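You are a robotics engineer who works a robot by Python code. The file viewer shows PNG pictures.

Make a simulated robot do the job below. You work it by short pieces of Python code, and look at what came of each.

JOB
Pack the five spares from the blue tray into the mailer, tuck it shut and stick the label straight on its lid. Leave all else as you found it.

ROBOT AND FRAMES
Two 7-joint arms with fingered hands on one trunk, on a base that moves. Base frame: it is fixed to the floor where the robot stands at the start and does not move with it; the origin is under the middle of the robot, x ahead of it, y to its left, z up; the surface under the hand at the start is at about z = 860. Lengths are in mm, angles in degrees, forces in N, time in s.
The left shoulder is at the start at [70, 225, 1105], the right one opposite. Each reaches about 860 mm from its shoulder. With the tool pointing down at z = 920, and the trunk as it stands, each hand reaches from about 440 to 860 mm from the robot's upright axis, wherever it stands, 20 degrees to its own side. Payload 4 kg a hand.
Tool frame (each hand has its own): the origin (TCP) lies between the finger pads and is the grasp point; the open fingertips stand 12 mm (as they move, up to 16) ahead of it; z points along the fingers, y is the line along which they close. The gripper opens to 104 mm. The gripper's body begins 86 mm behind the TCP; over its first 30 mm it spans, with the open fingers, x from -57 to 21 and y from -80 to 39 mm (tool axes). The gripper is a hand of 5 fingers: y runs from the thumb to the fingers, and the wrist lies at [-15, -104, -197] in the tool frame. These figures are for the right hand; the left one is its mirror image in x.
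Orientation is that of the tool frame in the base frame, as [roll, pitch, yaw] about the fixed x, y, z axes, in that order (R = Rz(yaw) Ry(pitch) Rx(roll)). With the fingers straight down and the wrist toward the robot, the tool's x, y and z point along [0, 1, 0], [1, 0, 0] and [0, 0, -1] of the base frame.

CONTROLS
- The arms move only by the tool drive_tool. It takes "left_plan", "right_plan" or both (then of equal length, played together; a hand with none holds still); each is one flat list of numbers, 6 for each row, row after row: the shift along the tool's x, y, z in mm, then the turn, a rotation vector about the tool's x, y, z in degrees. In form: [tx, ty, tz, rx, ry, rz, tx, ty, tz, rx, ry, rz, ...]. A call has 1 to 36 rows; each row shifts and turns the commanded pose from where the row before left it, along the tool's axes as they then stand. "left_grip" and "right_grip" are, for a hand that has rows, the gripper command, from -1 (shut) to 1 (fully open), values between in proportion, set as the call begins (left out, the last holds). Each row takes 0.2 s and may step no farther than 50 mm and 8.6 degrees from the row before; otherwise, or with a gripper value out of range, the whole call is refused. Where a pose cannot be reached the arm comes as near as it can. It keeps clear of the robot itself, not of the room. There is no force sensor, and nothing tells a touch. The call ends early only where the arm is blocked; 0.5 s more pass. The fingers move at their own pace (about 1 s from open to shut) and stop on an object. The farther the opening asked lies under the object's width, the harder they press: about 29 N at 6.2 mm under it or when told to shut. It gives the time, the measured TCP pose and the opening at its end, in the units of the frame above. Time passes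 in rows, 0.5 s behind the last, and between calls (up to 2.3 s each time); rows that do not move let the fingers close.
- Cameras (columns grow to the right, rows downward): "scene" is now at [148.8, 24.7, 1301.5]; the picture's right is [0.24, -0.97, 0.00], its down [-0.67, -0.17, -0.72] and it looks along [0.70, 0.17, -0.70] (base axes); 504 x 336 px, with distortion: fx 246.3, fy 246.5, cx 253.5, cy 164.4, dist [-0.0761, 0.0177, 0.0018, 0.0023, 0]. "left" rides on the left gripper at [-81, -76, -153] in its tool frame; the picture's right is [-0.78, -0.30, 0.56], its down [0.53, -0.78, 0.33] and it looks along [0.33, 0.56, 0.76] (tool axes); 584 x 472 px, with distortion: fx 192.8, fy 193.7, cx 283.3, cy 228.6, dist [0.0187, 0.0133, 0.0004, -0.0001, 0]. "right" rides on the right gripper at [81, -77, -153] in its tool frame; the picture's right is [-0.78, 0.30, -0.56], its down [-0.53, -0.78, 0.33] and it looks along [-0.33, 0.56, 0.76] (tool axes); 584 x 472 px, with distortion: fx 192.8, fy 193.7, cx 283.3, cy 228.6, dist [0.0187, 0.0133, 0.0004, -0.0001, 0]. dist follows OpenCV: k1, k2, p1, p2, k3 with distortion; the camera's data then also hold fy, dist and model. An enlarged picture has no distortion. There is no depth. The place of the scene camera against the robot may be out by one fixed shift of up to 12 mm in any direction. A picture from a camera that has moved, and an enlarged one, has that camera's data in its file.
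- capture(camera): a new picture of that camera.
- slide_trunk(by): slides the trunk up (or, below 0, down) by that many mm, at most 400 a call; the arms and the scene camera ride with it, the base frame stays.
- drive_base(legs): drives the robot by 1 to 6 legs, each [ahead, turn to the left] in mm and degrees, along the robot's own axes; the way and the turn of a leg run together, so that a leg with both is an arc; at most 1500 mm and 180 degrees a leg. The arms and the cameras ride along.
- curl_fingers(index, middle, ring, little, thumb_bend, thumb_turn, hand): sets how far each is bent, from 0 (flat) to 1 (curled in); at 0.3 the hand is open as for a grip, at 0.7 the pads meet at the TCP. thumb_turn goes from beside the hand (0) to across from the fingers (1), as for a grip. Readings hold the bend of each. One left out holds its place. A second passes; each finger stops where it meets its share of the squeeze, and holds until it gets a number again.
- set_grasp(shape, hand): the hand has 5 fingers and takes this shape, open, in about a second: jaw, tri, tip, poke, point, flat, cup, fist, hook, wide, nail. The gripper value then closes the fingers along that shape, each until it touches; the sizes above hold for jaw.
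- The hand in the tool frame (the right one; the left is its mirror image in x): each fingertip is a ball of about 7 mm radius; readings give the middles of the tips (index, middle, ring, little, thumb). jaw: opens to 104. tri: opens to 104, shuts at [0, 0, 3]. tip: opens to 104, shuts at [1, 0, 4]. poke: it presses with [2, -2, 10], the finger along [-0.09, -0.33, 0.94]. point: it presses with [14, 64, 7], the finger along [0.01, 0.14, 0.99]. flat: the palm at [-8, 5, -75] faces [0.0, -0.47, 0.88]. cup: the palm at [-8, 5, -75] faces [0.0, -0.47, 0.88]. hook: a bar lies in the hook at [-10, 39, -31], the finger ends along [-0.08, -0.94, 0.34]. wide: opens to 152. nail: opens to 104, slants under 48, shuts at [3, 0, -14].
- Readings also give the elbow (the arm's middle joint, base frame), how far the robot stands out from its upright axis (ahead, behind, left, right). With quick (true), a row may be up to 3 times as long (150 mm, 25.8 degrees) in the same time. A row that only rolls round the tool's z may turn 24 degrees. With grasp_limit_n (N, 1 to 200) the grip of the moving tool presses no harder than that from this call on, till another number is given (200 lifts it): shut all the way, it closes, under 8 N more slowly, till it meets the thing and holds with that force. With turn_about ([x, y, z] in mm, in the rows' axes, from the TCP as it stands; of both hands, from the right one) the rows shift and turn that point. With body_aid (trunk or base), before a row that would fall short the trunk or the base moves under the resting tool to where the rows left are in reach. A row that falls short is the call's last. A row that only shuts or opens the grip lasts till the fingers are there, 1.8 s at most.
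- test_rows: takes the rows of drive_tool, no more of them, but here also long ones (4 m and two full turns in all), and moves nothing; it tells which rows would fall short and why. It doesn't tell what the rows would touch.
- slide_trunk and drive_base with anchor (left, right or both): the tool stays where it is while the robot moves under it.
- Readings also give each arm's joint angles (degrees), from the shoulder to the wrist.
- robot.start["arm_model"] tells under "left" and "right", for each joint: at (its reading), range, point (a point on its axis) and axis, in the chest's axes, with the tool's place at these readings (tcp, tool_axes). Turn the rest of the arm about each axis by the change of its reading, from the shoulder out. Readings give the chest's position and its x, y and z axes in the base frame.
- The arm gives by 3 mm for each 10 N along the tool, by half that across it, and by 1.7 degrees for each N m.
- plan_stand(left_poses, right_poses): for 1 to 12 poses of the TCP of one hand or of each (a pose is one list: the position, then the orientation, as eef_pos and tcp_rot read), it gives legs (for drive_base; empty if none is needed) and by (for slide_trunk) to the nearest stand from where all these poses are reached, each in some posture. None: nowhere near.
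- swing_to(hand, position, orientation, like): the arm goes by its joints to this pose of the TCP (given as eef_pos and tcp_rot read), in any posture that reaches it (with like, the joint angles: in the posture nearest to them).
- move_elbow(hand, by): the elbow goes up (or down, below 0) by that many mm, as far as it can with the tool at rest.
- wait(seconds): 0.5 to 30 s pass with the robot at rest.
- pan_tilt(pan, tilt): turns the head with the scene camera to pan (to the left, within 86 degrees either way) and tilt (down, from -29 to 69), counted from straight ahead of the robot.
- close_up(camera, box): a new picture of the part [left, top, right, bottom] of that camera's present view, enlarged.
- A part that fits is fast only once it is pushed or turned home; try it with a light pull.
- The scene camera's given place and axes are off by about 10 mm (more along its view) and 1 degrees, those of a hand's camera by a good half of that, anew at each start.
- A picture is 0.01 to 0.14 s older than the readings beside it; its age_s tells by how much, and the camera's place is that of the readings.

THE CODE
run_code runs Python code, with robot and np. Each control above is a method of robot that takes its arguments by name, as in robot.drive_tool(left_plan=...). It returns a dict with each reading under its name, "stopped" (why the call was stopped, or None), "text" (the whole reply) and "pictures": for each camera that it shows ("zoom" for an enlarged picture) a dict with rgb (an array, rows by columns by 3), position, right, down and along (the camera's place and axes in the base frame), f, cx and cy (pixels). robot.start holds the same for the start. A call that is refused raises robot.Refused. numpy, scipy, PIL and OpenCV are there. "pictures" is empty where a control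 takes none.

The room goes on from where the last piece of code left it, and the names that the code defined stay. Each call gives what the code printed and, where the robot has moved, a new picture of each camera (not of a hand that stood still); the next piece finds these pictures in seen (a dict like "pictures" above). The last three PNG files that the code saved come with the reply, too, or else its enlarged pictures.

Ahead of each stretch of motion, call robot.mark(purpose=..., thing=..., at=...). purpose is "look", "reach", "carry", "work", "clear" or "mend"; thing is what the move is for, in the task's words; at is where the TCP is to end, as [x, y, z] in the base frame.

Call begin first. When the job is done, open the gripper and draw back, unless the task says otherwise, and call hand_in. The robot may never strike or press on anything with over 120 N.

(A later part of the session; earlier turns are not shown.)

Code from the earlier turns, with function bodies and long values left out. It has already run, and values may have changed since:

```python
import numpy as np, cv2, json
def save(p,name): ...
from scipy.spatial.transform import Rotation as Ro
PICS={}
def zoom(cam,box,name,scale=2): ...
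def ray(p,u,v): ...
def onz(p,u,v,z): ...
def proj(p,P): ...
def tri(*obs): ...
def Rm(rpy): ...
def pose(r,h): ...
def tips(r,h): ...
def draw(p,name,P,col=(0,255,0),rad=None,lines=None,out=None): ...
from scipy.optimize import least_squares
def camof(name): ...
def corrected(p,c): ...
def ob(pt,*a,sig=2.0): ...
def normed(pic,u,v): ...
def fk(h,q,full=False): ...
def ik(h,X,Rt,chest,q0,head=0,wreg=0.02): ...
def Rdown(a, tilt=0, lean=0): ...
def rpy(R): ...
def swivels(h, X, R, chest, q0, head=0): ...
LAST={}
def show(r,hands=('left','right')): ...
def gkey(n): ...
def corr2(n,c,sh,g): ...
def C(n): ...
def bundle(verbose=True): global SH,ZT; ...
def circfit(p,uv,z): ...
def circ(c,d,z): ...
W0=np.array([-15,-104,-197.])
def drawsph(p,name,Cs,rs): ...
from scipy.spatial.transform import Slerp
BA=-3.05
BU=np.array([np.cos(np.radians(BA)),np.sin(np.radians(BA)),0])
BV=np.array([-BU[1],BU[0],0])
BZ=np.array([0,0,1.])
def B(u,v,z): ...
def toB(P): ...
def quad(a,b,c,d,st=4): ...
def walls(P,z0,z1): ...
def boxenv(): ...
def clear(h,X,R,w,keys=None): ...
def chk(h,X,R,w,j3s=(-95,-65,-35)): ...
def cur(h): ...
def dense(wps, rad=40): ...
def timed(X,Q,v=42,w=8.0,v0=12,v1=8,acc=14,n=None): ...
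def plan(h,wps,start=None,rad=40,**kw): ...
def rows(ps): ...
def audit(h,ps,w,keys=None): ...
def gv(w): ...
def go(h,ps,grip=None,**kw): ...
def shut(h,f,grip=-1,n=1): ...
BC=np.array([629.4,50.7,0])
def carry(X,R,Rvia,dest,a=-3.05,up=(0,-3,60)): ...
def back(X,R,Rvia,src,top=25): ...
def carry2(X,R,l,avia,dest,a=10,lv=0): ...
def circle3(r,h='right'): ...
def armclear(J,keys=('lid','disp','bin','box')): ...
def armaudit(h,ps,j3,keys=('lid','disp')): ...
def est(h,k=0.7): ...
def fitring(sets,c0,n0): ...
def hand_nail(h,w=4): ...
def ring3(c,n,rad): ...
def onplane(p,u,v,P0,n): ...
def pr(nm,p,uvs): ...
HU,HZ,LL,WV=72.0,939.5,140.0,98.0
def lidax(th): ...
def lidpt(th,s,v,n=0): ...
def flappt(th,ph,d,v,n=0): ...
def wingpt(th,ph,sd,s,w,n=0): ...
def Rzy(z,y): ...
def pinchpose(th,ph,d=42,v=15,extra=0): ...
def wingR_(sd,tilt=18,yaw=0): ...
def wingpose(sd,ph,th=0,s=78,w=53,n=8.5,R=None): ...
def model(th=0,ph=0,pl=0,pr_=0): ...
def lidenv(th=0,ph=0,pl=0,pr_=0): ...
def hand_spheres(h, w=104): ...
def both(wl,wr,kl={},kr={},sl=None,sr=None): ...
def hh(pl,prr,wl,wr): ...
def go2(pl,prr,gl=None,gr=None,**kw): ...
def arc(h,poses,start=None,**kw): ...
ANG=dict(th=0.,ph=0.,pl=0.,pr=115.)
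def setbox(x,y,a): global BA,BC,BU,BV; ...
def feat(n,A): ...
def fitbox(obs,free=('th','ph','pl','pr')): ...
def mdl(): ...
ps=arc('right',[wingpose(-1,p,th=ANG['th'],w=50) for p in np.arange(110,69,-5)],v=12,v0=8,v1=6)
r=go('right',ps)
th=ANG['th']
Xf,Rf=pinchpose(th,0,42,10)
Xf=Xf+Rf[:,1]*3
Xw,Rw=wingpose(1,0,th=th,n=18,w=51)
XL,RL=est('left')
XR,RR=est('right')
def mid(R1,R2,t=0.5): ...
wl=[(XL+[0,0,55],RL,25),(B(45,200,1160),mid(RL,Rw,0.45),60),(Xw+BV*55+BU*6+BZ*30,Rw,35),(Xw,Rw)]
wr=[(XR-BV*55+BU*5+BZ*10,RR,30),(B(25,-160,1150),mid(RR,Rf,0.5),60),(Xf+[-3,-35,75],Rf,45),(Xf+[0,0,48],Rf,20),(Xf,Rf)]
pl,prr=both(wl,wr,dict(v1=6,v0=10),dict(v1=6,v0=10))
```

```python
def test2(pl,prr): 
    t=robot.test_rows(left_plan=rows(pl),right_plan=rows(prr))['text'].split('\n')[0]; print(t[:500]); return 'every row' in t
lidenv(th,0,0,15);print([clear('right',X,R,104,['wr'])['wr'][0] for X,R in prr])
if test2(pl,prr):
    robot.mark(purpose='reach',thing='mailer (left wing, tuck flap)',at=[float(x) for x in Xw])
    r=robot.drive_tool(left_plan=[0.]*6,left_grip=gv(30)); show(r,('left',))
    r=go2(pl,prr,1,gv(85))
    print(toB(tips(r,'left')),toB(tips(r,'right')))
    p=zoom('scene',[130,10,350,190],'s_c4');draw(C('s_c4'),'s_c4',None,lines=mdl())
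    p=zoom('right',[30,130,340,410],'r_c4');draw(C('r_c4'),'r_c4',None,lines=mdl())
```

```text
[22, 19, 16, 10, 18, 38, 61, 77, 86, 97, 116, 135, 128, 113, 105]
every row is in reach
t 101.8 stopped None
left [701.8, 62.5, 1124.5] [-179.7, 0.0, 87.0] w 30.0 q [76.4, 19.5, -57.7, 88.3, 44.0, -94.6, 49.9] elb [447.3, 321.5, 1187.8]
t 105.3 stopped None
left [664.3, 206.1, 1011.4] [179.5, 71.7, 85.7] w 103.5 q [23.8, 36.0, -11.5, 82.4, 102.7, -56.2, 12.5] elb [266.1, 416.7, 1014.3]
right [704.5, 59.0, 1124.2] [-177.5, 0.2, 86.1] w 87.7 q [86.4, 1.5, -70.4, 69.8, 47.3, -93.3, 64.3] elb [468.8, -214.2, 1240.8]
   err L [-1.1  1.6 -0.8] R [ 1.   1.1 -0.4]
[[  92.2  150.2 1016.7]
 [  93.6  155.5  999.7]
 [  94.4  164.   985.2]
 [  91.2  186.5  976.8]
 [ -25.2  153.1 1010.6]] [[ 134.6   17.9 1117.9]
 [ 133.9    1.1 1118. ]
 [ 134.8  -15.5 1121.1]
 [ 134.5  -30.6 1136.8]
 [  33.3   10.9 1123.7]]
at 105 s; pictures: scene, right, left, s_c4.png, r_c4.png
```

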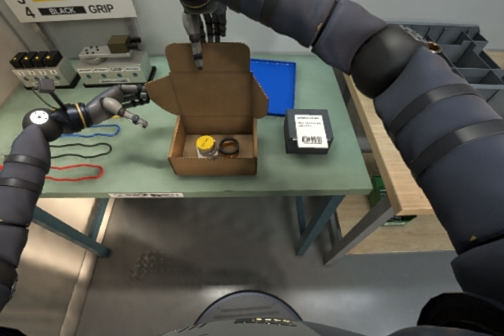

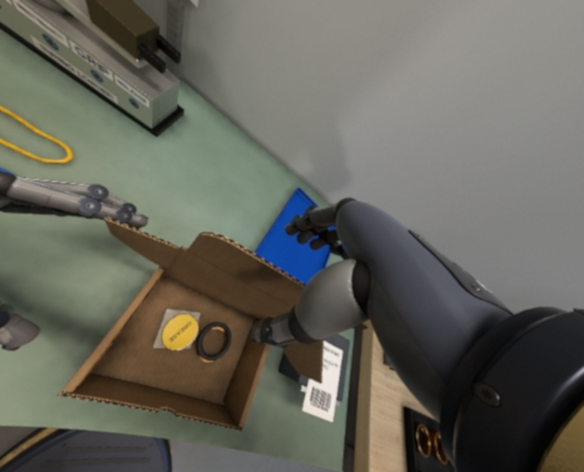

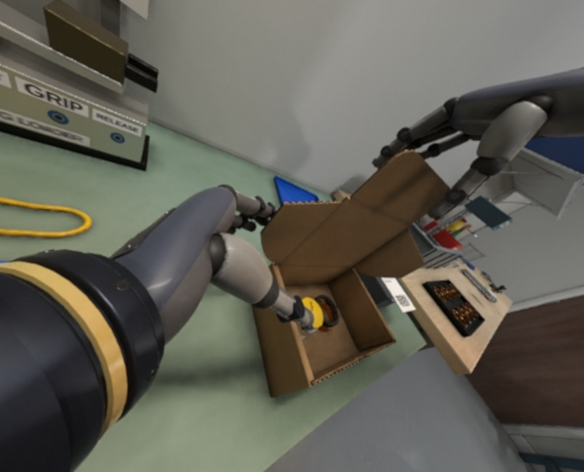

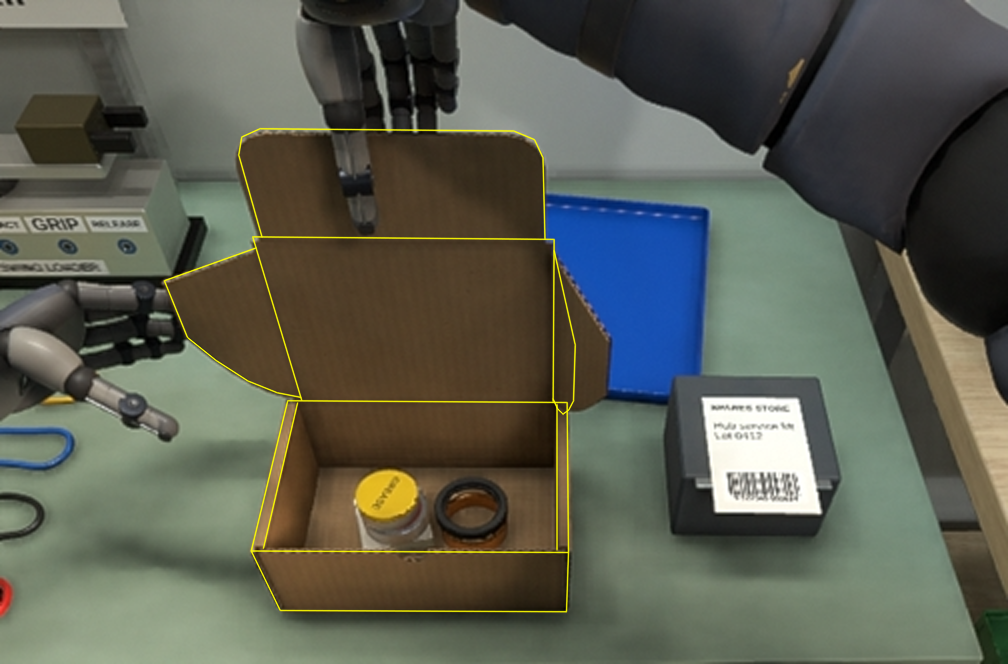

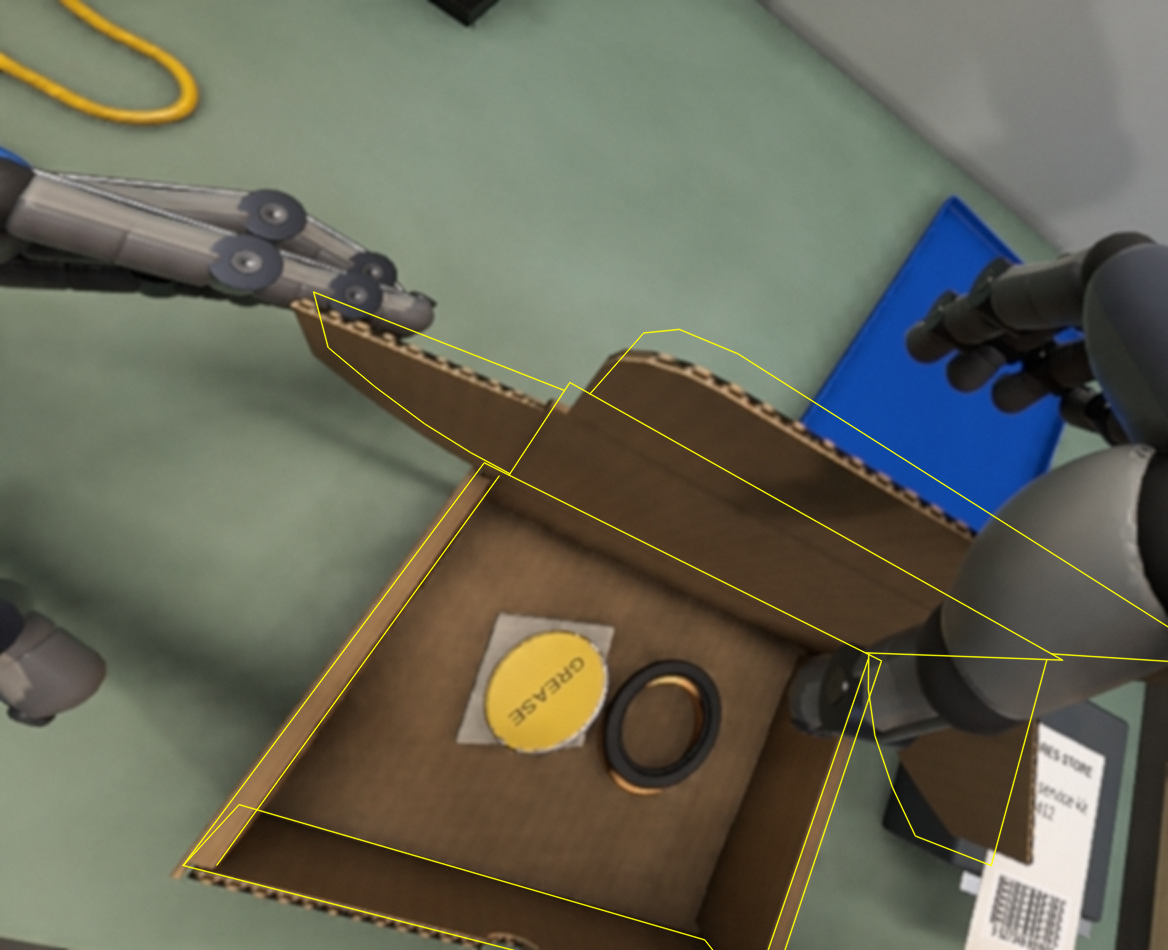

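```python
ANG['pr']=60
fitbox([('s_c4','FtL',250,549),('s_c4','FbL',279,610),('s_c4','FbR',567,611),('s_c4','FtR',571,549),('s_c4','lidL',251,238),('s_c4','tipL',163,280),('s_c4','flapL',241,138),('s_c4','flapR',534,139),('s_c4','tipR',611,338),('s_c4','lidR',555,240),
        ('r_c4','FtL',174,877),('r_c4','lidL',550,402),('r_c4','tipL',293,308),('r_c4','tipR',1030,863),('r_c4','flapL',617,354),('r_c4','BtL',478,470)])
print(toB(flappt(ANG['th'],ANG['ph'],42,10)),toB(tips(LAST,'right')))
```

```text
box [618.   53.5  -3.4] {'th': -1.3, 'ph': 0.2, 'pl': 1.4, 'pr': 58.3} res mm [3.2 2.5 0.5 2.3 2.6 3.8 2.5 2.  1.8 1.9 1.9 1.7 1.1 2.  9.2 1.4]
[  75.9   10.  1121.5] [[ 136.    16.7 1117.9]
 [ 135.1   -0.  1118. ]
 [ 135.8  -16.6 1121.1]
 [ 135.4  -31.7 1136.8]
 [  34.7   10.9 1123.7]]
at 105 s; pictures: none, as the robot has not moved
```

```python
P,R=cur('right');Q=C('r_c4')
print('cam in tool',R.T@(PICS['r_c4']['position']-P))
print('tips predicted',proj(Q,tips(LAST,'right')[[0,1,2,4]]))
for u,v in [(700,375),(800,427),(950,527)]:
    X=onz(Q,u,v,1150.5);print(R.T@(X-P),toB(X))
Lq=zoom('left',[330,110,500,260],'l_c4');draw(C('l_c4'),'l_c4',tips(LAST,'right'),rad=7,lines=mdl())
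```

```text
cam in tool [  82.7  -77.8 -153.1]
tips predicted [[ 933.3  340.3]
 [ 972.4  370.4]
 [1016.5  392.8]
 [ 837.1  694.2]]
[ 67.  -14.2 -25.9] [  73.6   77.8 1150.5]
[ 44.  -12.6 -25.9] [  75.    54.8 1150.5]
[  1.4 -14.3 -25.7] [  72.9   12.2 1150.5]
at 105 s; pictures: l_c4.png
```

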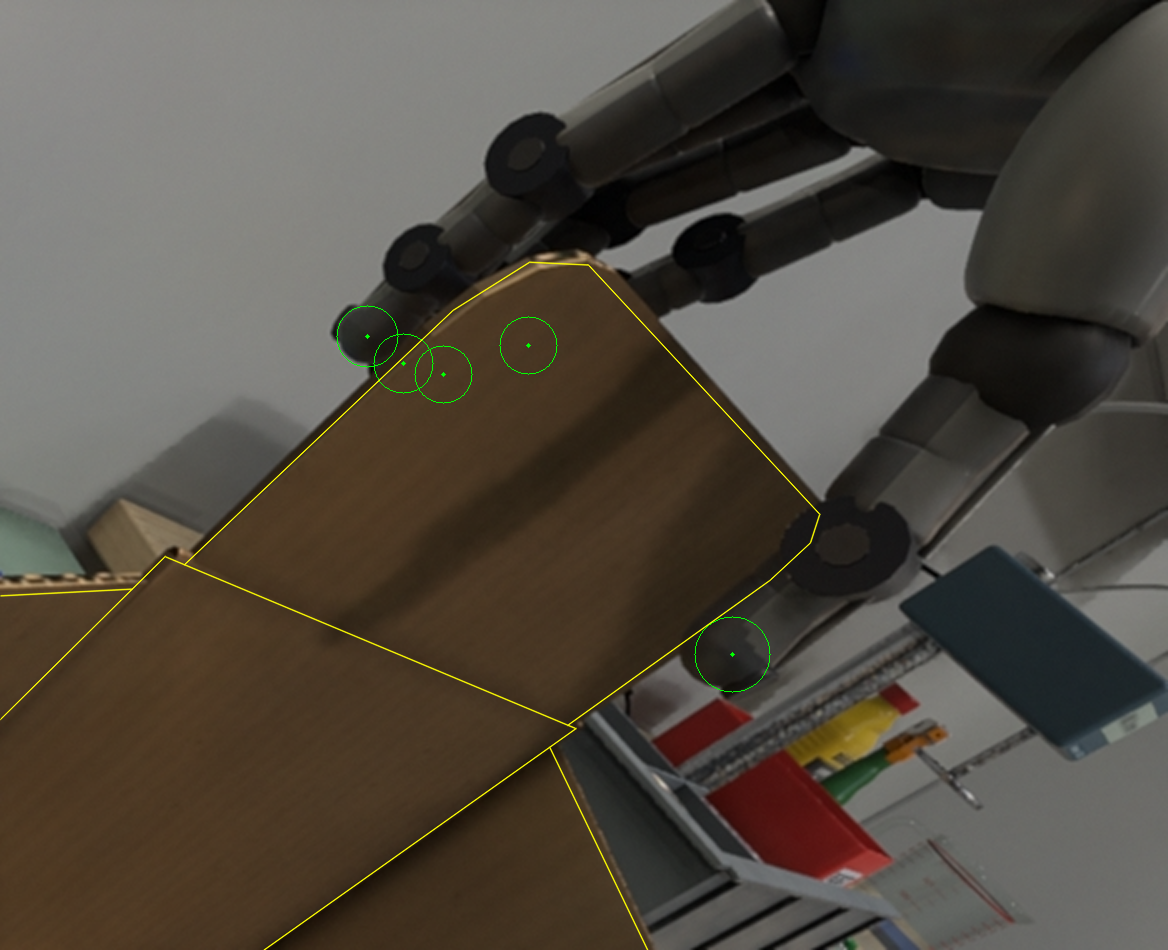

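```python
th=ANG['th']
Xf,Rf=pinchpose(-1,0,42,10); Xf=Xf+Rf[:,1]*3.5
robot.mark(purpose='work',thing='mailer (fold the left wing in)',at=[float(x) for x in wingpose(1,115,w=50)[0]])
ps=plan('right',[(Xf,Rf)],start=est('right'),n=2); ps+= [ps[-1]]*5
r=go('right',ps,-1,grasp_limit_n=20); print(toB(tips(r,'right')))
ps=arc('left',[wingpose(1,p,th=-1,w=50) for p in list(np.arange(0,121,5))],v=14,v0=8,v1=6)
audit('left',ps,104,['box','lid','flap']); print(hh(ps,[est('right')]*len(ps),104,0))
r=go('left',ps)
p=zoom('scene',[130,10,350,190],'s_c5');draw(C('s_c5'),'s_c5',None,lines=model(-1,0,120,58))
p=zoom('right',[30,160,340,440],'r_c5');draw(C('r_c5'),'r_c5',None,lines=model(-1,0,120,58))
```

```text
t 107.2 stopped None
right [697.3, 57.9, 1124.8] [-178.8, 0.1, 86.7] w 45.2 q [86.0, 2.7, -70.7, 73.4, 46.3, -93.9, 65.7] elb [471.5, -219.5, 1235.9]
   tips [[6.1, 32.4, 3.8], [-10.7, 22.8, 4.3], [-27.4, 26.7, 1.1], [-43.4, 26.7, -12.0], [0.0, -33.9, 2.4]]  err [ 0.1 -0.9 -0.1]
[[ 111.2   15.2 1120.3]
 [ 101.7   -1.6 1120. ]
 [ 105.6  -18.3 1123.2]
 [ 105.9  -34.2 1136.3]
 [  45.     9.  1123.1]]
9 rows {'box': (31, 'row', 9, 'sph', 26), 'lid': (39, 'row', 9, 'sph', 21), 'flap': (65, 'row', 9, 'sph', 18)}
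   every row is in reach
[156, 154, 154, 154, 151, 147, 142, 134, 126, 119]
t 109.7 stopped None
left [590.6, 141.6, 1015.5] [179.6, 72.3, 86.6] w 101.1 q [10.5, 38.1, -12.2, 104.8, 93.5, -45.2, 26.2] elb [207.2, 425.9, 1003.2]
   tips [[-6.9, 54.7, 3.5], [11.3, 59.3, 3.5], [27.8, 60.1, 0.0], [42.8, 56.9, -18.7], [0.0, -59.5, 1.9]]  err [-0.1  1.4  1.6]
at 110 s; pictures: scene, right, left, s_c5.png, r_c5.png
```

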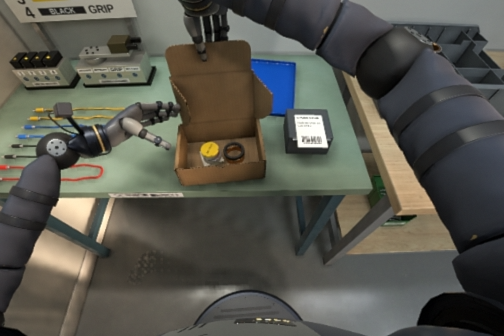

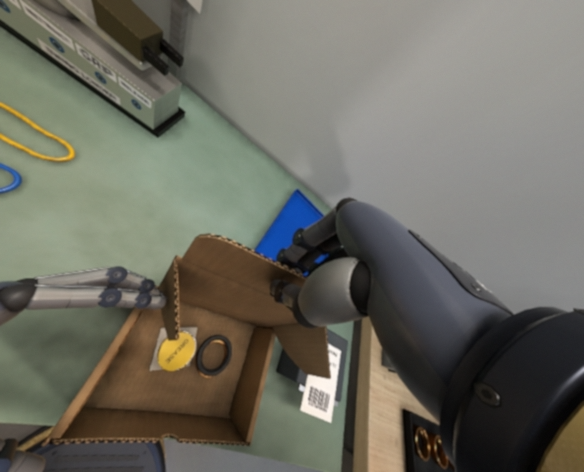

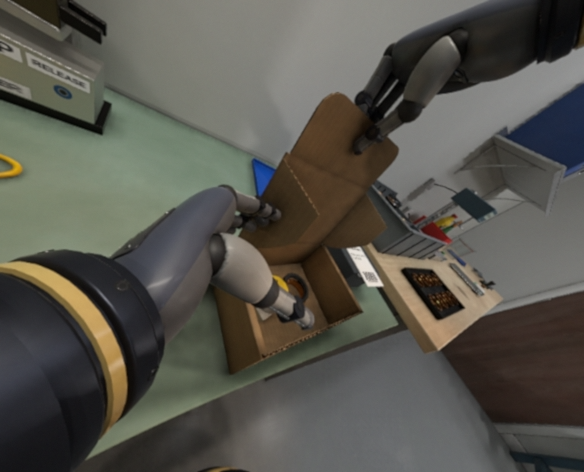

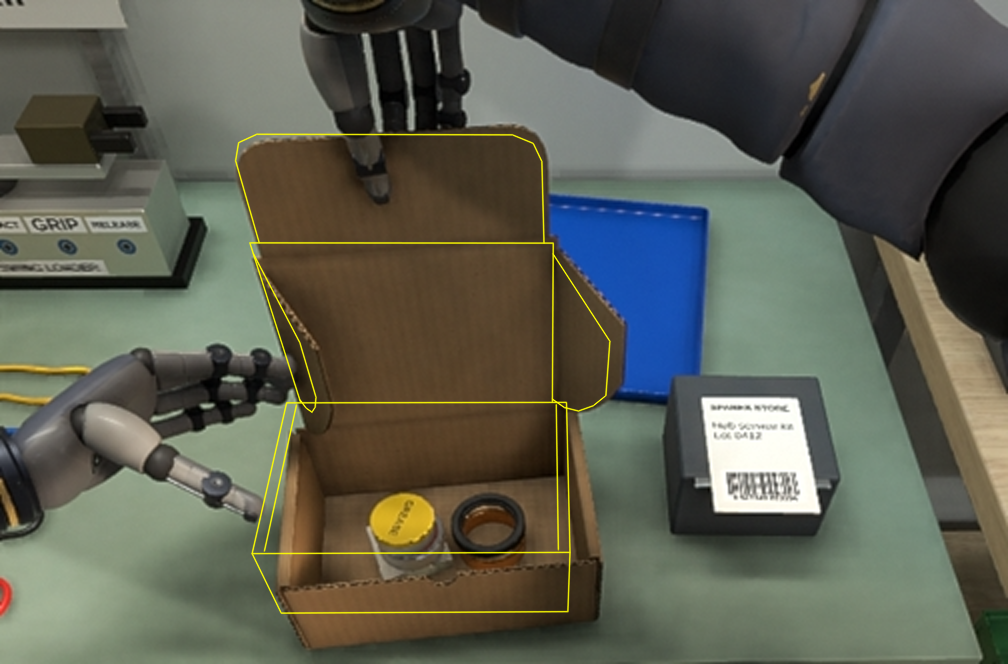

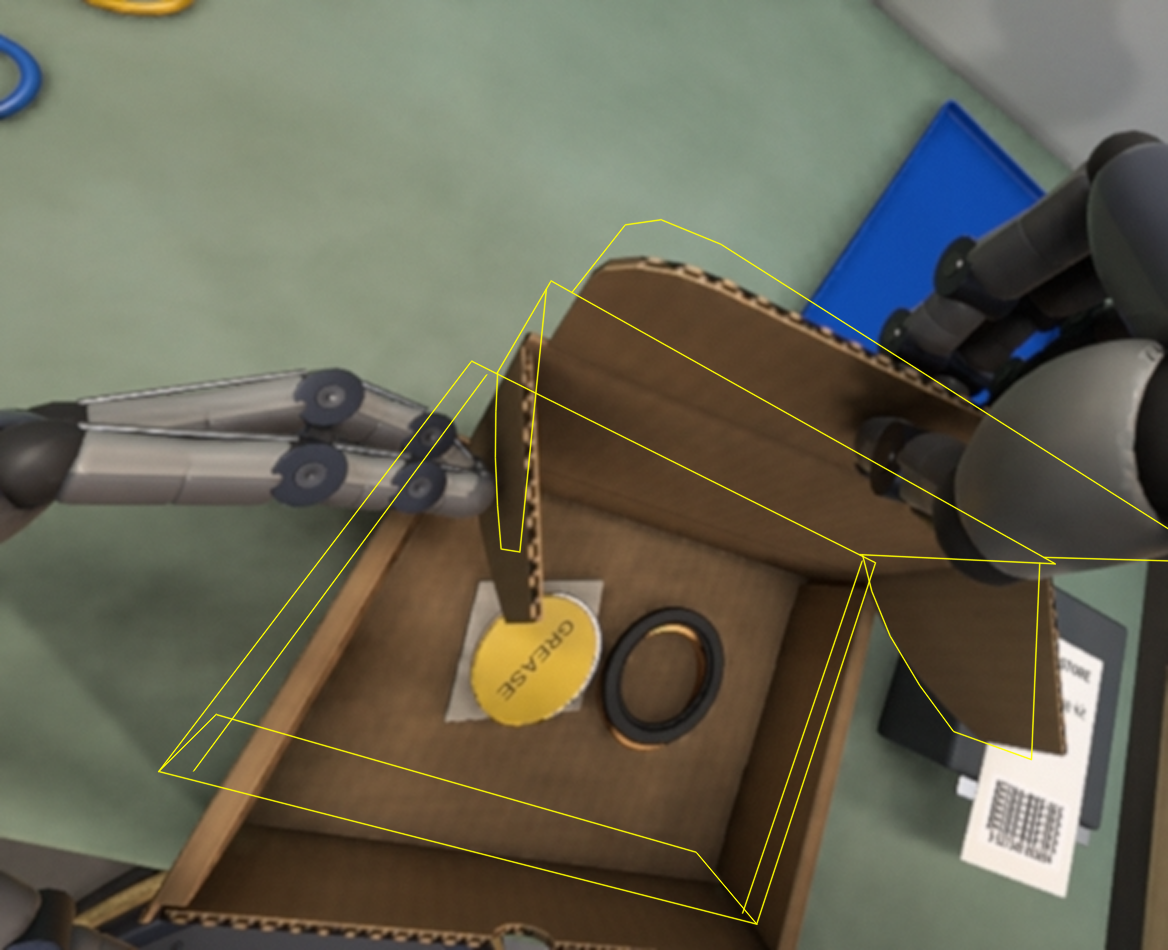

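```python
print(LAST['right_width'],LAST['right_fingertips'],LAST['right_eef_pos'])
ANG['pl']=115
fitbox([('s_c5','FtL',278,591),('s_c5','FbL',305,648),('s_c5','FbR',600,619),('s_c5','FtR',603,560),('s_c5','lidL',254,254),('s_c5','tipL',319,349),('s_c5','flapL',241,146),('s_c5','flapR',540,131),('s_c5','tipR',627,321),('s_c5','lidR',560,235),
        ('r_c5','FtL',143,921),('r_c5','lidL',527,334),('r_c5','tipL',535,621),('r_c5','tipR',1063,752),('r_c5','flapL',603,262)])
print(toB(flappt(ANG['th'],ANG['ph'],42,10)),toB(tips(LAST,'right')),toB(tips(LAST,'left')))
print('corners',B(-72,109,861),B(-72,-109,861))
draw(C('s_c5'),'o1',None,lines=mdl());draw(C('r_c5'),'o2',None,lines=mdl())
```

```text
0.0 [[6.5, -2.1, 0.7], [-10.4, 0.0, 4.7], [-28.2, 2.4, -0.5], [-42.6, 3.9, -12.0], [-0.8, -13.9, 2.4]] [697.4, 55.1, 1125.0]
box [597.6  40.2   3. ] {'th': -7.7, 'ph': 1.3, 'pl': 121.5, 'pr': 58.3} res mm [ 0.2  0.4  2.7  0.9  2.7  2.4  3.6  2.4  2.8  2.   2.1  2.   1.3  2.7
 11. ]
[  95.6   10.  1120. ] [[  99.1   16.3 1124.3]
 [  99.3   -0.7 1120.3]
 [  99.9  -18.7 1125.5]
 [ 100.1  -33.1 1137.1]
 [  86.5   10.3 1122.9]] [[  52.2   90.5 1021.1]
 [  57.4   95.5 1003.8]
 [  59.1  103.7  989.1]
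 [  58.3  126.3  980.5]
 [ -61.   106.1 1014.8]]
corners [519.9 145.2 861. ] [531.4 -72.5 861. ]
at 110 s; pictures: o1.png, o2.png
```

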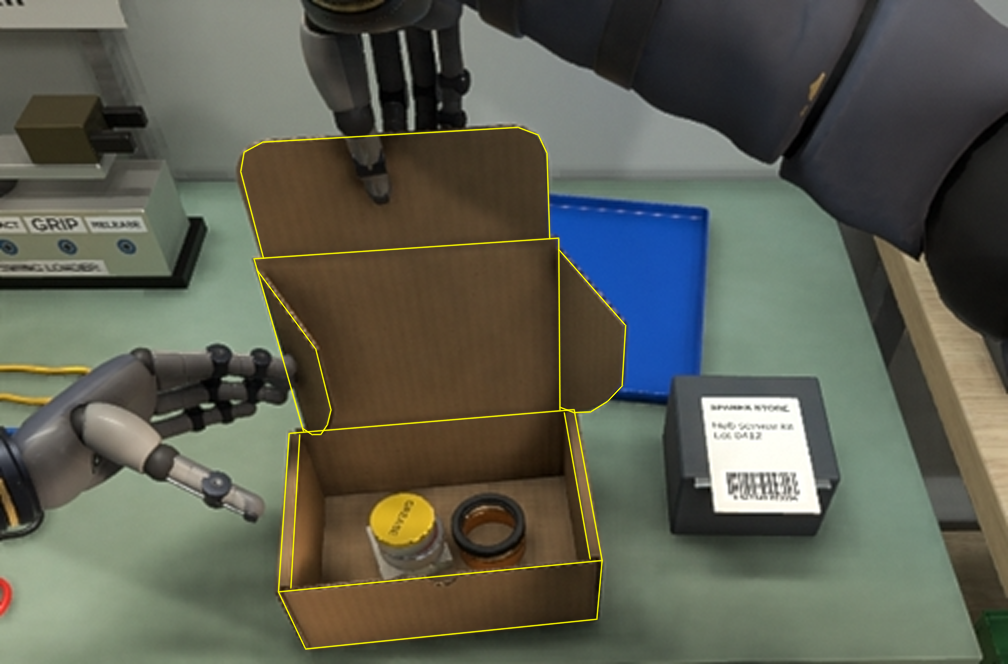

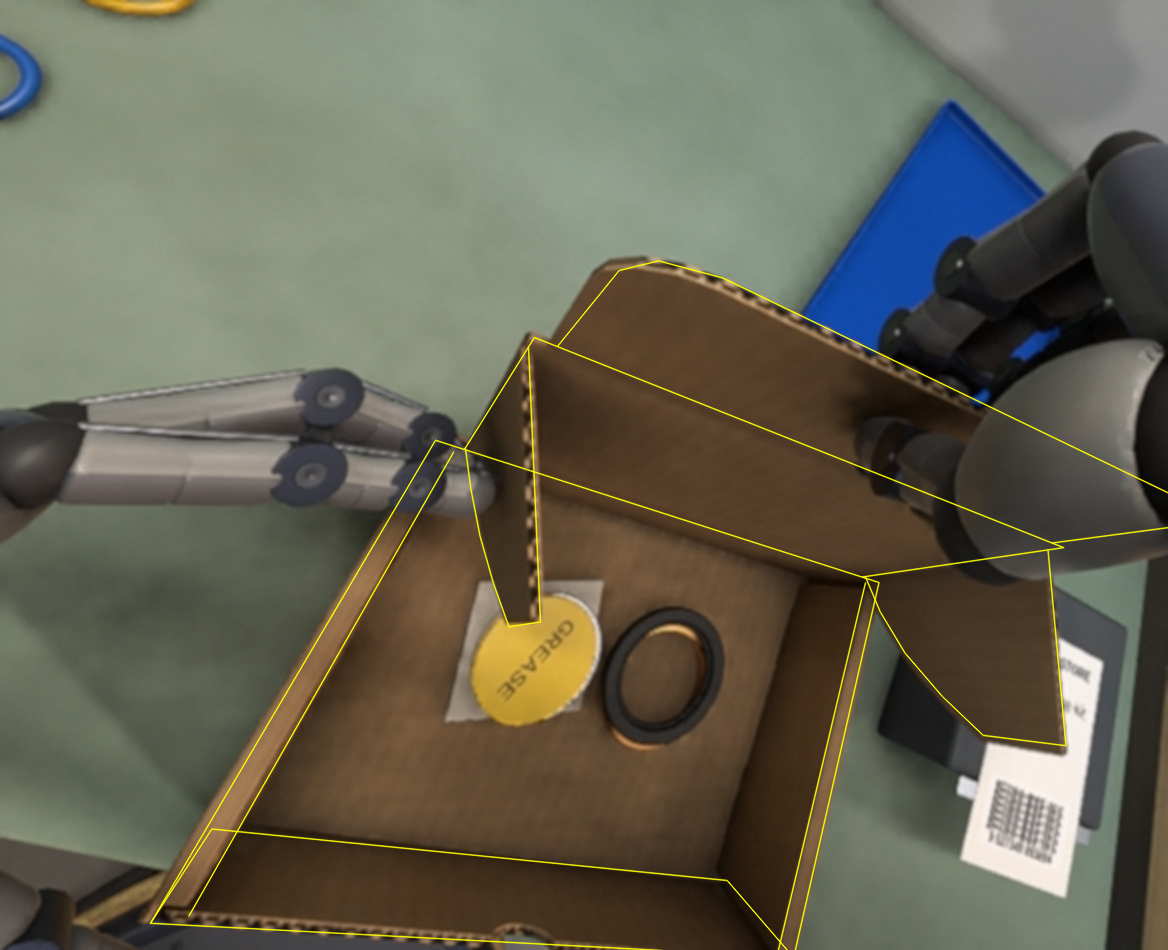

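```python
robot.mark(purpose='clear',thing='mailer (left wing)',at=[float(x) for x in wingpose(1,55,th=ANG['th'],w=52,n=16)[0]])
ps=arc('left',[wingpose(1,p,th=ANG['th'],w=w,n=n) for p,w,n in [(110,46,8.5),(95,48,8.5),(80,50,9),(65,52,12),(55,52,16)]],v=16,v0=8,v1=8)
r=go('left',ps)
p=zoom('scene',[130,10,350,200],'s_c6');draw(C('s_c6'),'s_c6',None,lines=model(ANG['th'],0,62,58))
p=zoom('right',[20,170,340,460],'r_c6');draw(C('r_c6'),'r_c6',None,lines=model(ANG['th'],0,62,58))
print(LAST['right_fingertips'],LAST['right_eef_pos'])
```

```text
t 111.5 stopped None
left [582.0, 183.9, 1018.2] [180.0, 72.3, 92.6] w 102.0 q [3.4, 43.2, -6.8, 108.6, 95.2, -40.5, 27.9] elb [170.6, 447.5, 1012.5]
   tips [[-6.8, 58.2, 3.1], [11.3, 59.3, 3.5], [27.8, 60.1, 0.0], [42.8, 56.9, -18.7], [0.0, -59.5, 1.9]]  err [ 0.9 -1.1  1.3]
[[5.8, -1.8, 0.6], [-13.5, -1.1, 3.2], [-26.9, 0.9, 0.0], [-43.6, 1.6, -12.2], [0.7, -14.5, 1.7]] [696.2, 58.6, 1124.6]
at 112 s; pictures: scene, left, s_c6.png, r_c6.png
```

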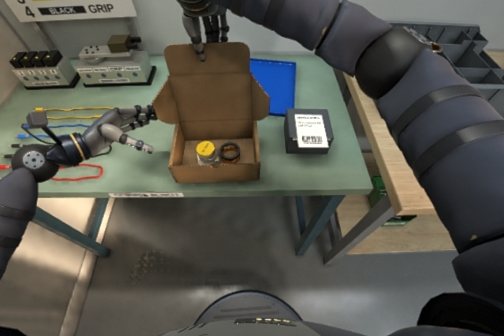

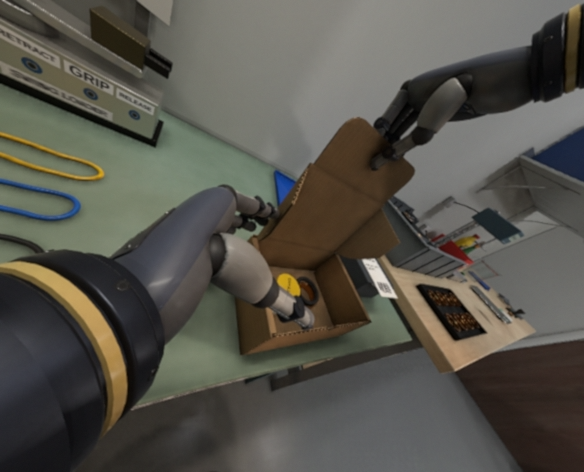

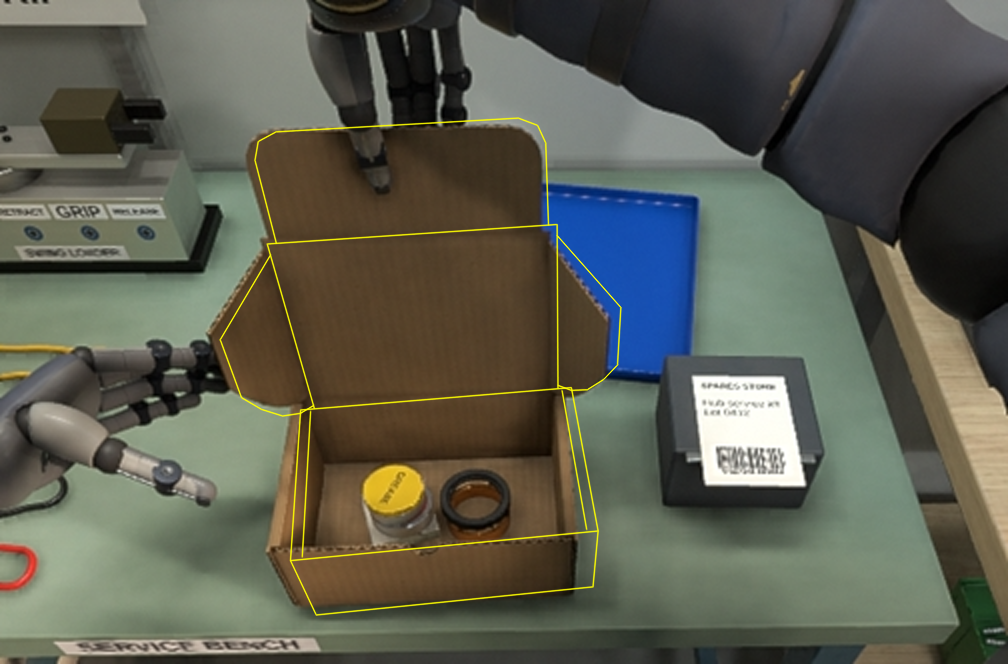

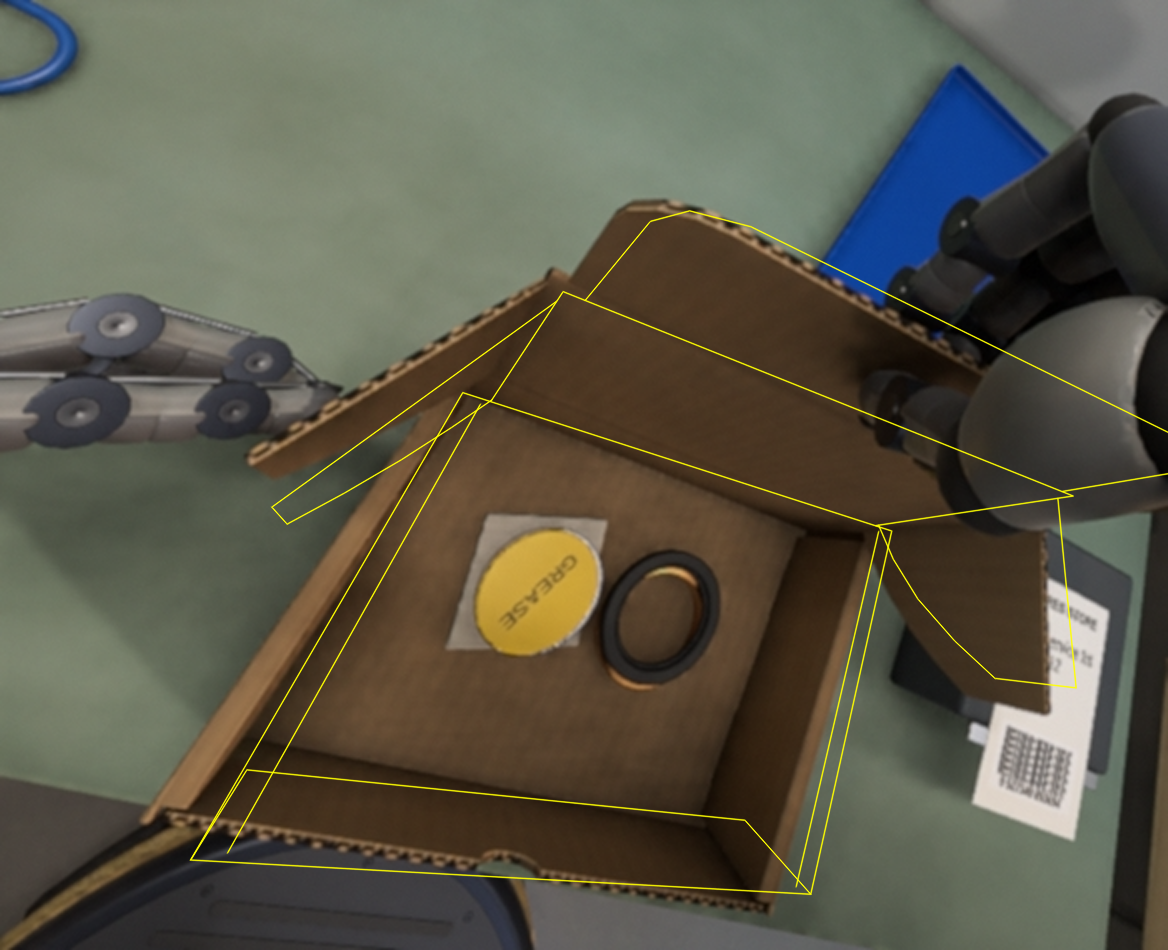

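```python
ANG['pl']=60
fitbox([('s_c6','FtL',267,549),('s_c6','FbL',295,604),('s_c6','FbR',575,593),('s_c6','FtR',578,537),('s_c6','lidL',261,239),('s_c6','tipL',207,334),('s_c6','flapL',252,140),('s_c6','flapR',532,131),('s_c6','tipR',611,316),('s_c6','lidR',550,231),
        ('r_c6','FtL',143,822),('r_c6','FtR',771,912),('r_c6','lidL',548,270),('r_c6','tipL',248,461),('r_c6','tipR',1047,712),('r_c6','flapL',622,208)])
XR,RR=est('right'); th=ANG['th']
crease=lidpt(th,LL,0)
print('crease',toB(crease),'tcp',toB(XR),'in tool',RR.T@(crease-XR))
def about(X,R,P0,ax,ang):
    Q=Ro.from_rotvec(np.radians(ang)*ax).as_matrix(); return P0+Q@(X-P0),Q@R
poses=[about(XR,RR,crease+BZ*0,-BV,a) for a in np.arange(5,111,5)]
ps=arc('right',poses,start=(XR,RR),v=20,w=7,v0=8,v1=6)
audit('right',ps,0,['box','lid','wl','wr','disp']);print(hh([est('left')]*len(ps),ps,104,0))
for X,R in ps[::3]+[ps[-1]]: print(toB(X),'wrist',np.round(X+R@W0),clear('right',X,R,0,['box']))
```

```text
box [598.4  51.4  -0.7] {'th': -6.5, 'ph': 3.5, 'pl': 62.0, 'pr': 56.9} res mm [2.4 2.5 1.5 1.6 1.3 0.1 2.3 2.7 1.6 0.2 2.2 1.3 1.1 0.3 3.1 8.5]
crease [  87.8    0.  1078.6] tcp [  98.     8.4 1124.7] in tool [-8.9 -8.9 46.3]
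17 rows {'box': (-13, 'row', 17, 'sph', 1), 'lid': (33, 'row', 17, 'sph', 16), 'wl': (88, 'row', 17, 'sph', 17), 'wr': (79, 'row', 17, 'sph', 26), 'disp': (172, 'row', 17, 'sph', 6)}
   every row is in reach
[151, 150, 148, 146, 144, 132, 122, 116, 113, 95, 77, 58, 41, 28, 22, 26, 38, 48]
[  98.     8.4 1124.7] wrist [ 595.   50. 1324.] {'box': (177, 16)}
[  83.     8.4 1125.5] wrist [ 523.   50. 1282.] {'box': (175, 16)}
[  67.1    8.4 1121. ] wrist [ 463.   51. 1214.] {'box': (168, 16)}
[  53.8    8.4 1111.2] wrist [ 430.   52. 1128.] {'box': (158, 16)}
[  44.6    8.4 1097.5] wrist [ 428.   52. 1037.] {'box': (98, 1)}
[  40.8    8.4 1081.5] wrist [458.  51. 951.] {'box': (24, 1)}
[  41.     8.4 1072.4] wrist [487.  51. 910.] {'box': (-13, 1)}
at 112 s; pictures: scene
```

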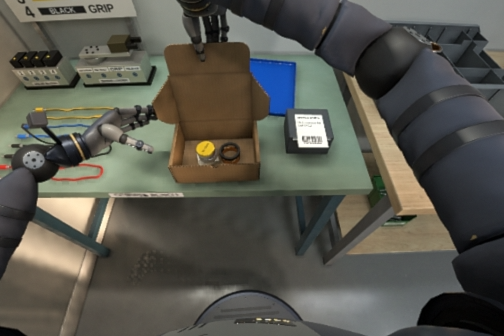

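```python
pin=XR+RR@np.array([0,-7.5,2.5])
poses=[]
for a in np.arange(4,113,4):
    Pp,_=about(pin,RR,crease,-BV,a); rot=a if a<76 else 76+(a-76)*16/36
    _,Rn=about(XR,RR,crease,-BV,rot); poses.append((Pp-Rn@np.array([0,-7.5,2.5]),Rn))
ps=arc('right',poses,start=(XR,RR),v=18,w=7,v0=8,v1=6)
audit('right',ps,0,['box','lid','wl','wr','disp']);print(hh([est('left')]*len(ps),ps,104,0))
robot.mark(purpose='work',thing='mailer (crease the tuck flap)',at=[float(x) for x in ps[-1][0]])
r=go('right',ps)
p=zoom('scene',[130,10,350,200],'s_c7');draw(C('s_c7'),'s_c7',None,lines=model(ANG['th'],112,62,57))
p=zoom('left',[250,100,470,370],'l_c7');draw(C('l_c7'),'l_c7',None,lines=model(ANG['th'],112,62,57))
```

```text
14 rows {'box': (37, 'row', 14, 'sph', 1), 'lid': (32, 'row', 14, 'sph', 16), 'wl': (86, 'row', 14, 'sph', 17), 'wr': (78, 'row', 14, 'sph', 26), 'disp': (191, 'row', 14, 'sph', 6)}
   every row is in reach
[151, 150, 148, 146, 142, 130, 121, 115, 111, 92, 73, 54, 36, 25, 26]
t 114.8 stopped None
right [639.9, 58.6, 1074.3] [88.5, -2.5, 89.4] w 1.6 q [60.1, 5.3, -107.4, 83.7, -65.7, -103.8, 109.0] elb [424.3, -235.9, 1078.6]
   tips [[5.6, -1.3, 1.1], [-7.8, -0.2, 3.5], [-27.2, 0.7, 0.8], [-42.4, 1.4, -11.2], [0.1, -12.3, 2.1]]  err [-2.3 -0.7  2.2]
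at 115 s; pictures: scene, right, s_c7.png, l_c7.png
```

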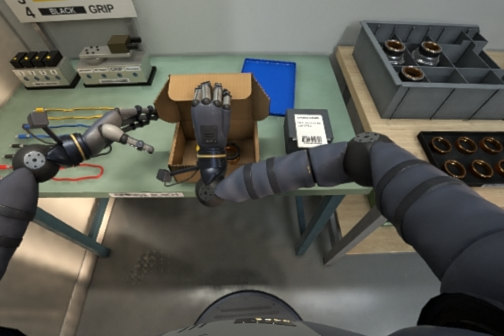

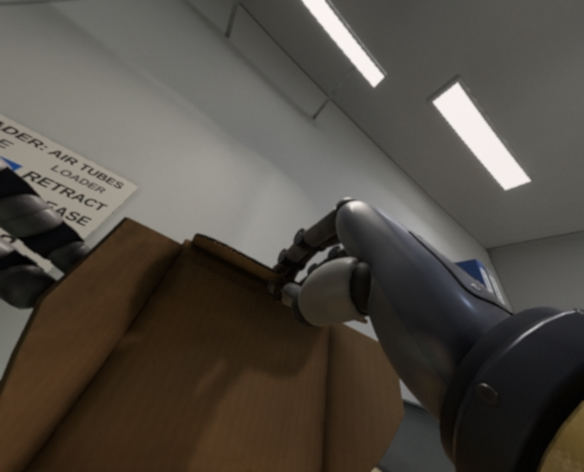

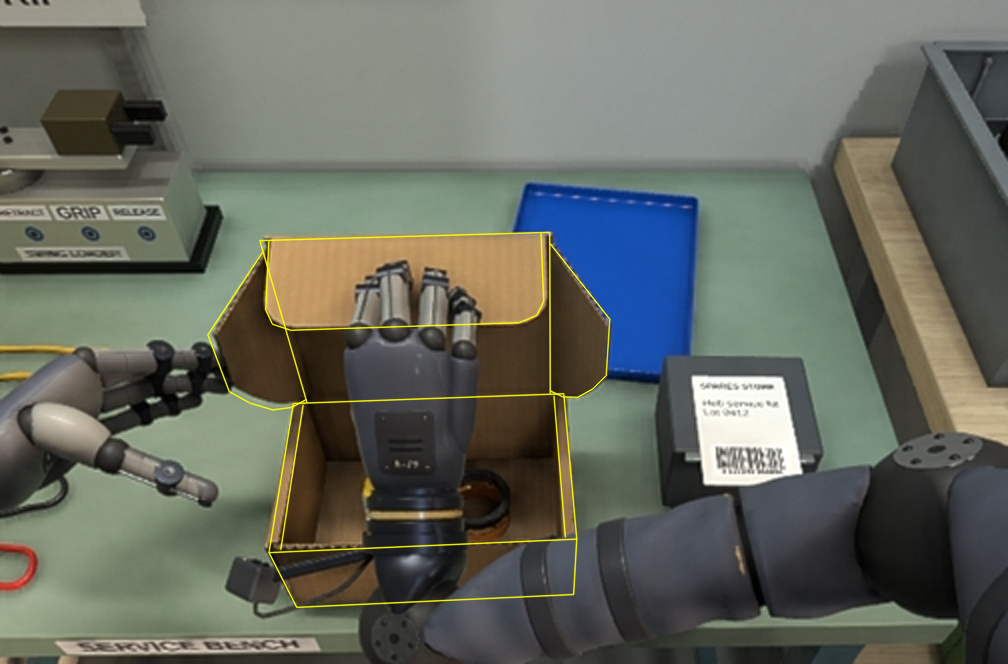

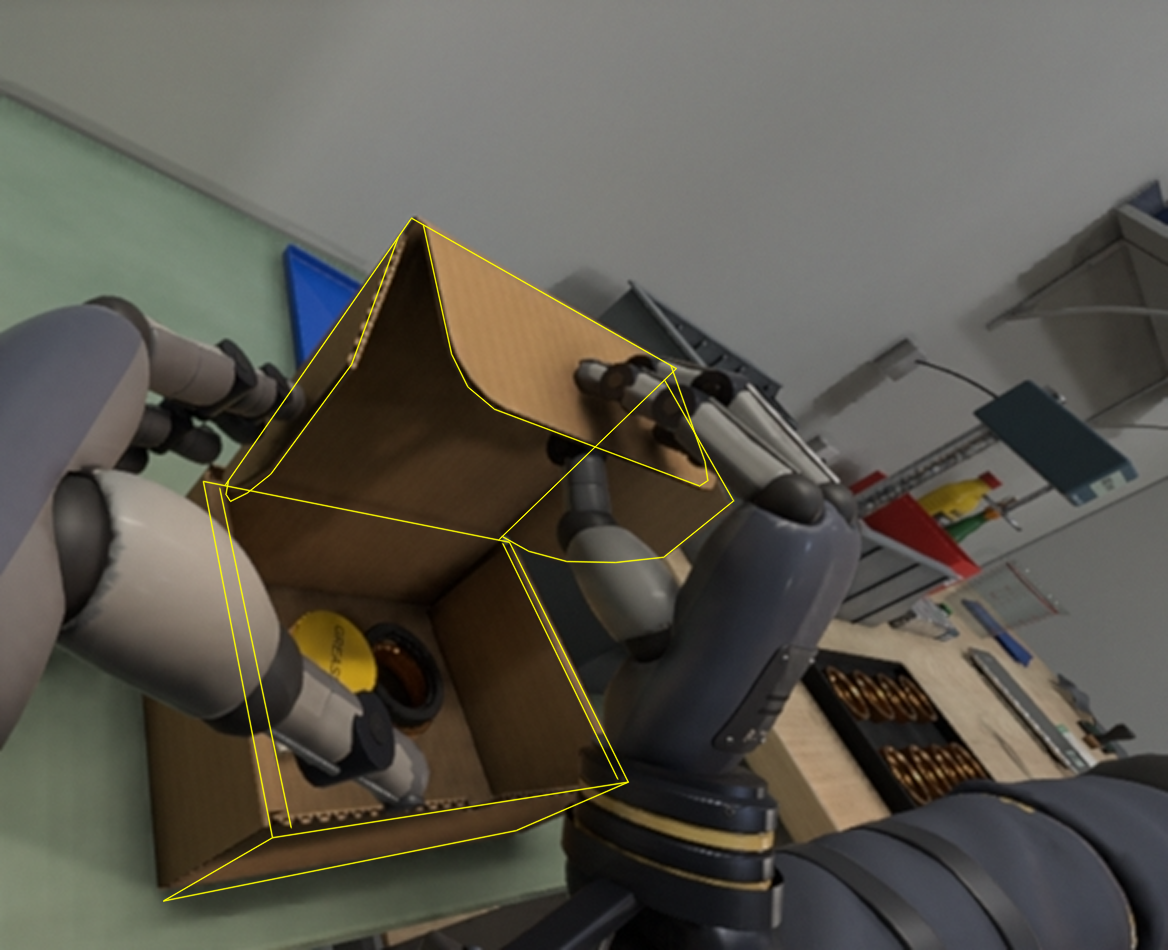

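```python
BETA=33.
def cornerR(sd,th,beta=BETA):
    a,b=lidax(th);c,s=np.cos(np.radians(beta)),np.sin(np.radians(beta)); return Rzy(s*b-c*sd*BV,-c*b-s*sd*BV)
def cornerpose(sd,th,out=0,backoff=0,beta=BETA,g=32,m=28,s=92):
    R=cornerR(sd,th,beta); a,b=lidax(th)
    ft=lidpt(th,s,sd*(WV-m+out),-8.5-backoff)   # line of the fingertips, at tool x=0
    return ft-R@np.array([0,g,3.7]),R
XL,RL=est('left');XR,RR=est('right')
Xl,Rl=cornerpose(1,0,out=58,backoff=8);Xr,Rr2=cornerpose(-1,0,out=58,backoff=8)
wr=[(XR+[-12,0,26],RR,15),(XR+[-75,-10,40],RR,35),(B(-45,-185,1075),mid(RR,Rr2,0.55),60),(Xr-BV*22+BZ*10,Rr2,25),(Xr,Rr2)]
wl=[(XL+BV*30,RL,20),(Xl+BV*22,Rl,20),(Xl,Rl)]
pl,prr=both(wl,wr,dict(v1=8,v0=8),dict(v1=8,v0=6,acc=9))
lidenv(0,53,62,57)
audit('left',pl,52);audit('right',prr,52);print(hh(pl,prr,52,52))
print([ (clear('right',X,R,52,['flap'])['flap'][0],clear('right',X,R,52,['wr'])['wr'][0]) for X,R in prr]);print([clear('left',X,R,52,['wl'])['wl'][0] for X,R in pl])
test2(pl,prr)
for sd in (1,-1):
    X,R=cornerpose(sd,0);print(toB(X+R@np.array([0,-32,2.5])),toB(X+R@np.array([0,32,3.7])))
```

```text
23 rows {'box': (54, 'row', 0, 'sph', 23), 'lid': (27, 'row', 23, 'sph', 20), 'disp': (324, 'row', 0, 'sph', 17), 'tray': (229, 'row', 23, 'sph', 26), 'bin': (604, 'row', 23, 'sph', 20), 'flap': (51, 'row', 23, 'sph', 17), 'wl': (-5, 'row', 0, 'sph', 17), 'wr': (219, 'row', 23, 'sph', 20)}
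   every row is in reach
23 rows {'box': (39, 'row', 0, 'sph', 1), 'lid': (19, 'row', 0, 'sph', 16), 'disp': (41, 'row', 23, 'sph', 11), 'tray': (105, 'row', 23, 'sph', 11), 'bin': (56, 'row', 21, 'sph', 0), 'flap': (-7, 'row', 1, 'sph', 24), 'wl': (85, 'row', 0, 'sph', 16), 'wr': (27, 'row', 23, 'sph', 20)}
   every row is in reach
[46, 49, 60, 88, 138, 177, 196, 215, 235, 256, 277, 297, 307, 312, 315, 315, 312, 307, 300, 292, 283, 271, 256, 241]
[(-5, 76), (-7, 82), (1, 96), (13, 114), (35, 121), (36, 109), (31, 94), (28, 80), (29, 68), (34, 58), (45, 53), (57, 50), (66, 49), (73, 46), (77, 43), (79, 40), (77, 37), (73, 37), (67, 36), (62, 38), (60, 41), (58, 42), (55, 37), (51, 27)]
[-5, -5, -1, 5, 13, 17, 20, 23, 25, 27, 29, 31, 33, 35, 37, 38, 40, 42, 42, 42, 40, 35, 30, 27]
every row is in reach
[  27.5  105.9 1031.5] [  80.5   70.  1031.5]
[  27.5 -105.9 1031.5] [  80.5  -70.  1031.5]
at 115 s; pictures: scene
```

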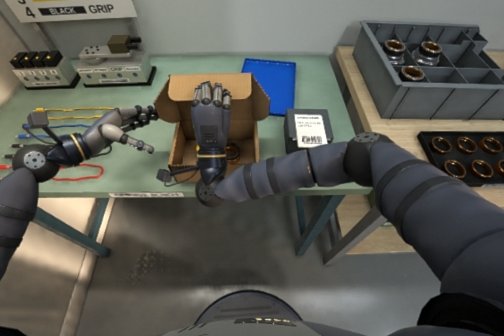

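```python
robot.mark(purpose='reach',thing='mailer (lid and both wings)',at=[float(x) for x in cornerpose(-1,0)[0]])
r=go2(pl,prr,gv(51),gv(51))
print(r['left_fingertips'],r['right_fingertips']);print(toB(tips(r,'left')),toB(tips(r,'right')))
ANG.update(th=0,ph=53)
p=zoom('scene',[130,10,350,200],'s_c8');draw(C('s_c8'),'s_c8',None,lines=mdl())
p=zoom('left',[220,130,480,400],'l_c8');draw(C('l_c8'),'l_c8',None,lines=mdl())
p=zoom('right',[90,130,350,400],'r_c8');draw(C('r_c8'),'r_c8',None,lines=mdl())
```

```text
t 120.1 stopped None
left [666.5, 201.5, 1030.1] [-166.6, 89.7, 69.6] w 50.9 q [53.5, 22.9, -18.4, 27.4, 116.9, -99.2, -10.0] elb [397.4, 349.8, 1084.7]
right [661.5, -100.0, 1030.5] [-28.8, -89.6, -28.7] w 50.0 q [52.7, 30.0, -55.8, 49.8, -28.8, 72.4, 168.8] elb [379.4, -374.0, 1083.6]
   err L [ 2.7  2.4 -1.4] R [ 1.2 -2.1 -1. ]
[[-5.0, 32.2, 4.2], [10.7, 31.8, 5.0], [26.3, 33.5, -0.1], [41.9, 34.9, -11.8], [0.2, -33.1, 2.7]] [[5.9, 31.3, 4.5], [-11.0, 32.4, 4.0], [-28.0, 32.4, -0.2], [-42.0, 35.4, -13.9], [-0.7, -34.1, 3.1]]
[[  91.   129.8 1035. ]
 [  90.3  129.4 1019.3]
 [  94.5  132.8 1003.8]
 [ 102.1  141.9  988.2]
 [  37.2  166.8 1029.9]] [[  88.6 -129.8 1036.3]
 [  89.7 -129.5 1019.4]
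 [  91.9 -133.  1002.4]
 [ 101.8 -142.8  988.3]
 [  34.6 -166.7 1029.9]]
at 120 s; pictures: scene, right, left, s_c8.png, l_c8.png, r_c8.png
```

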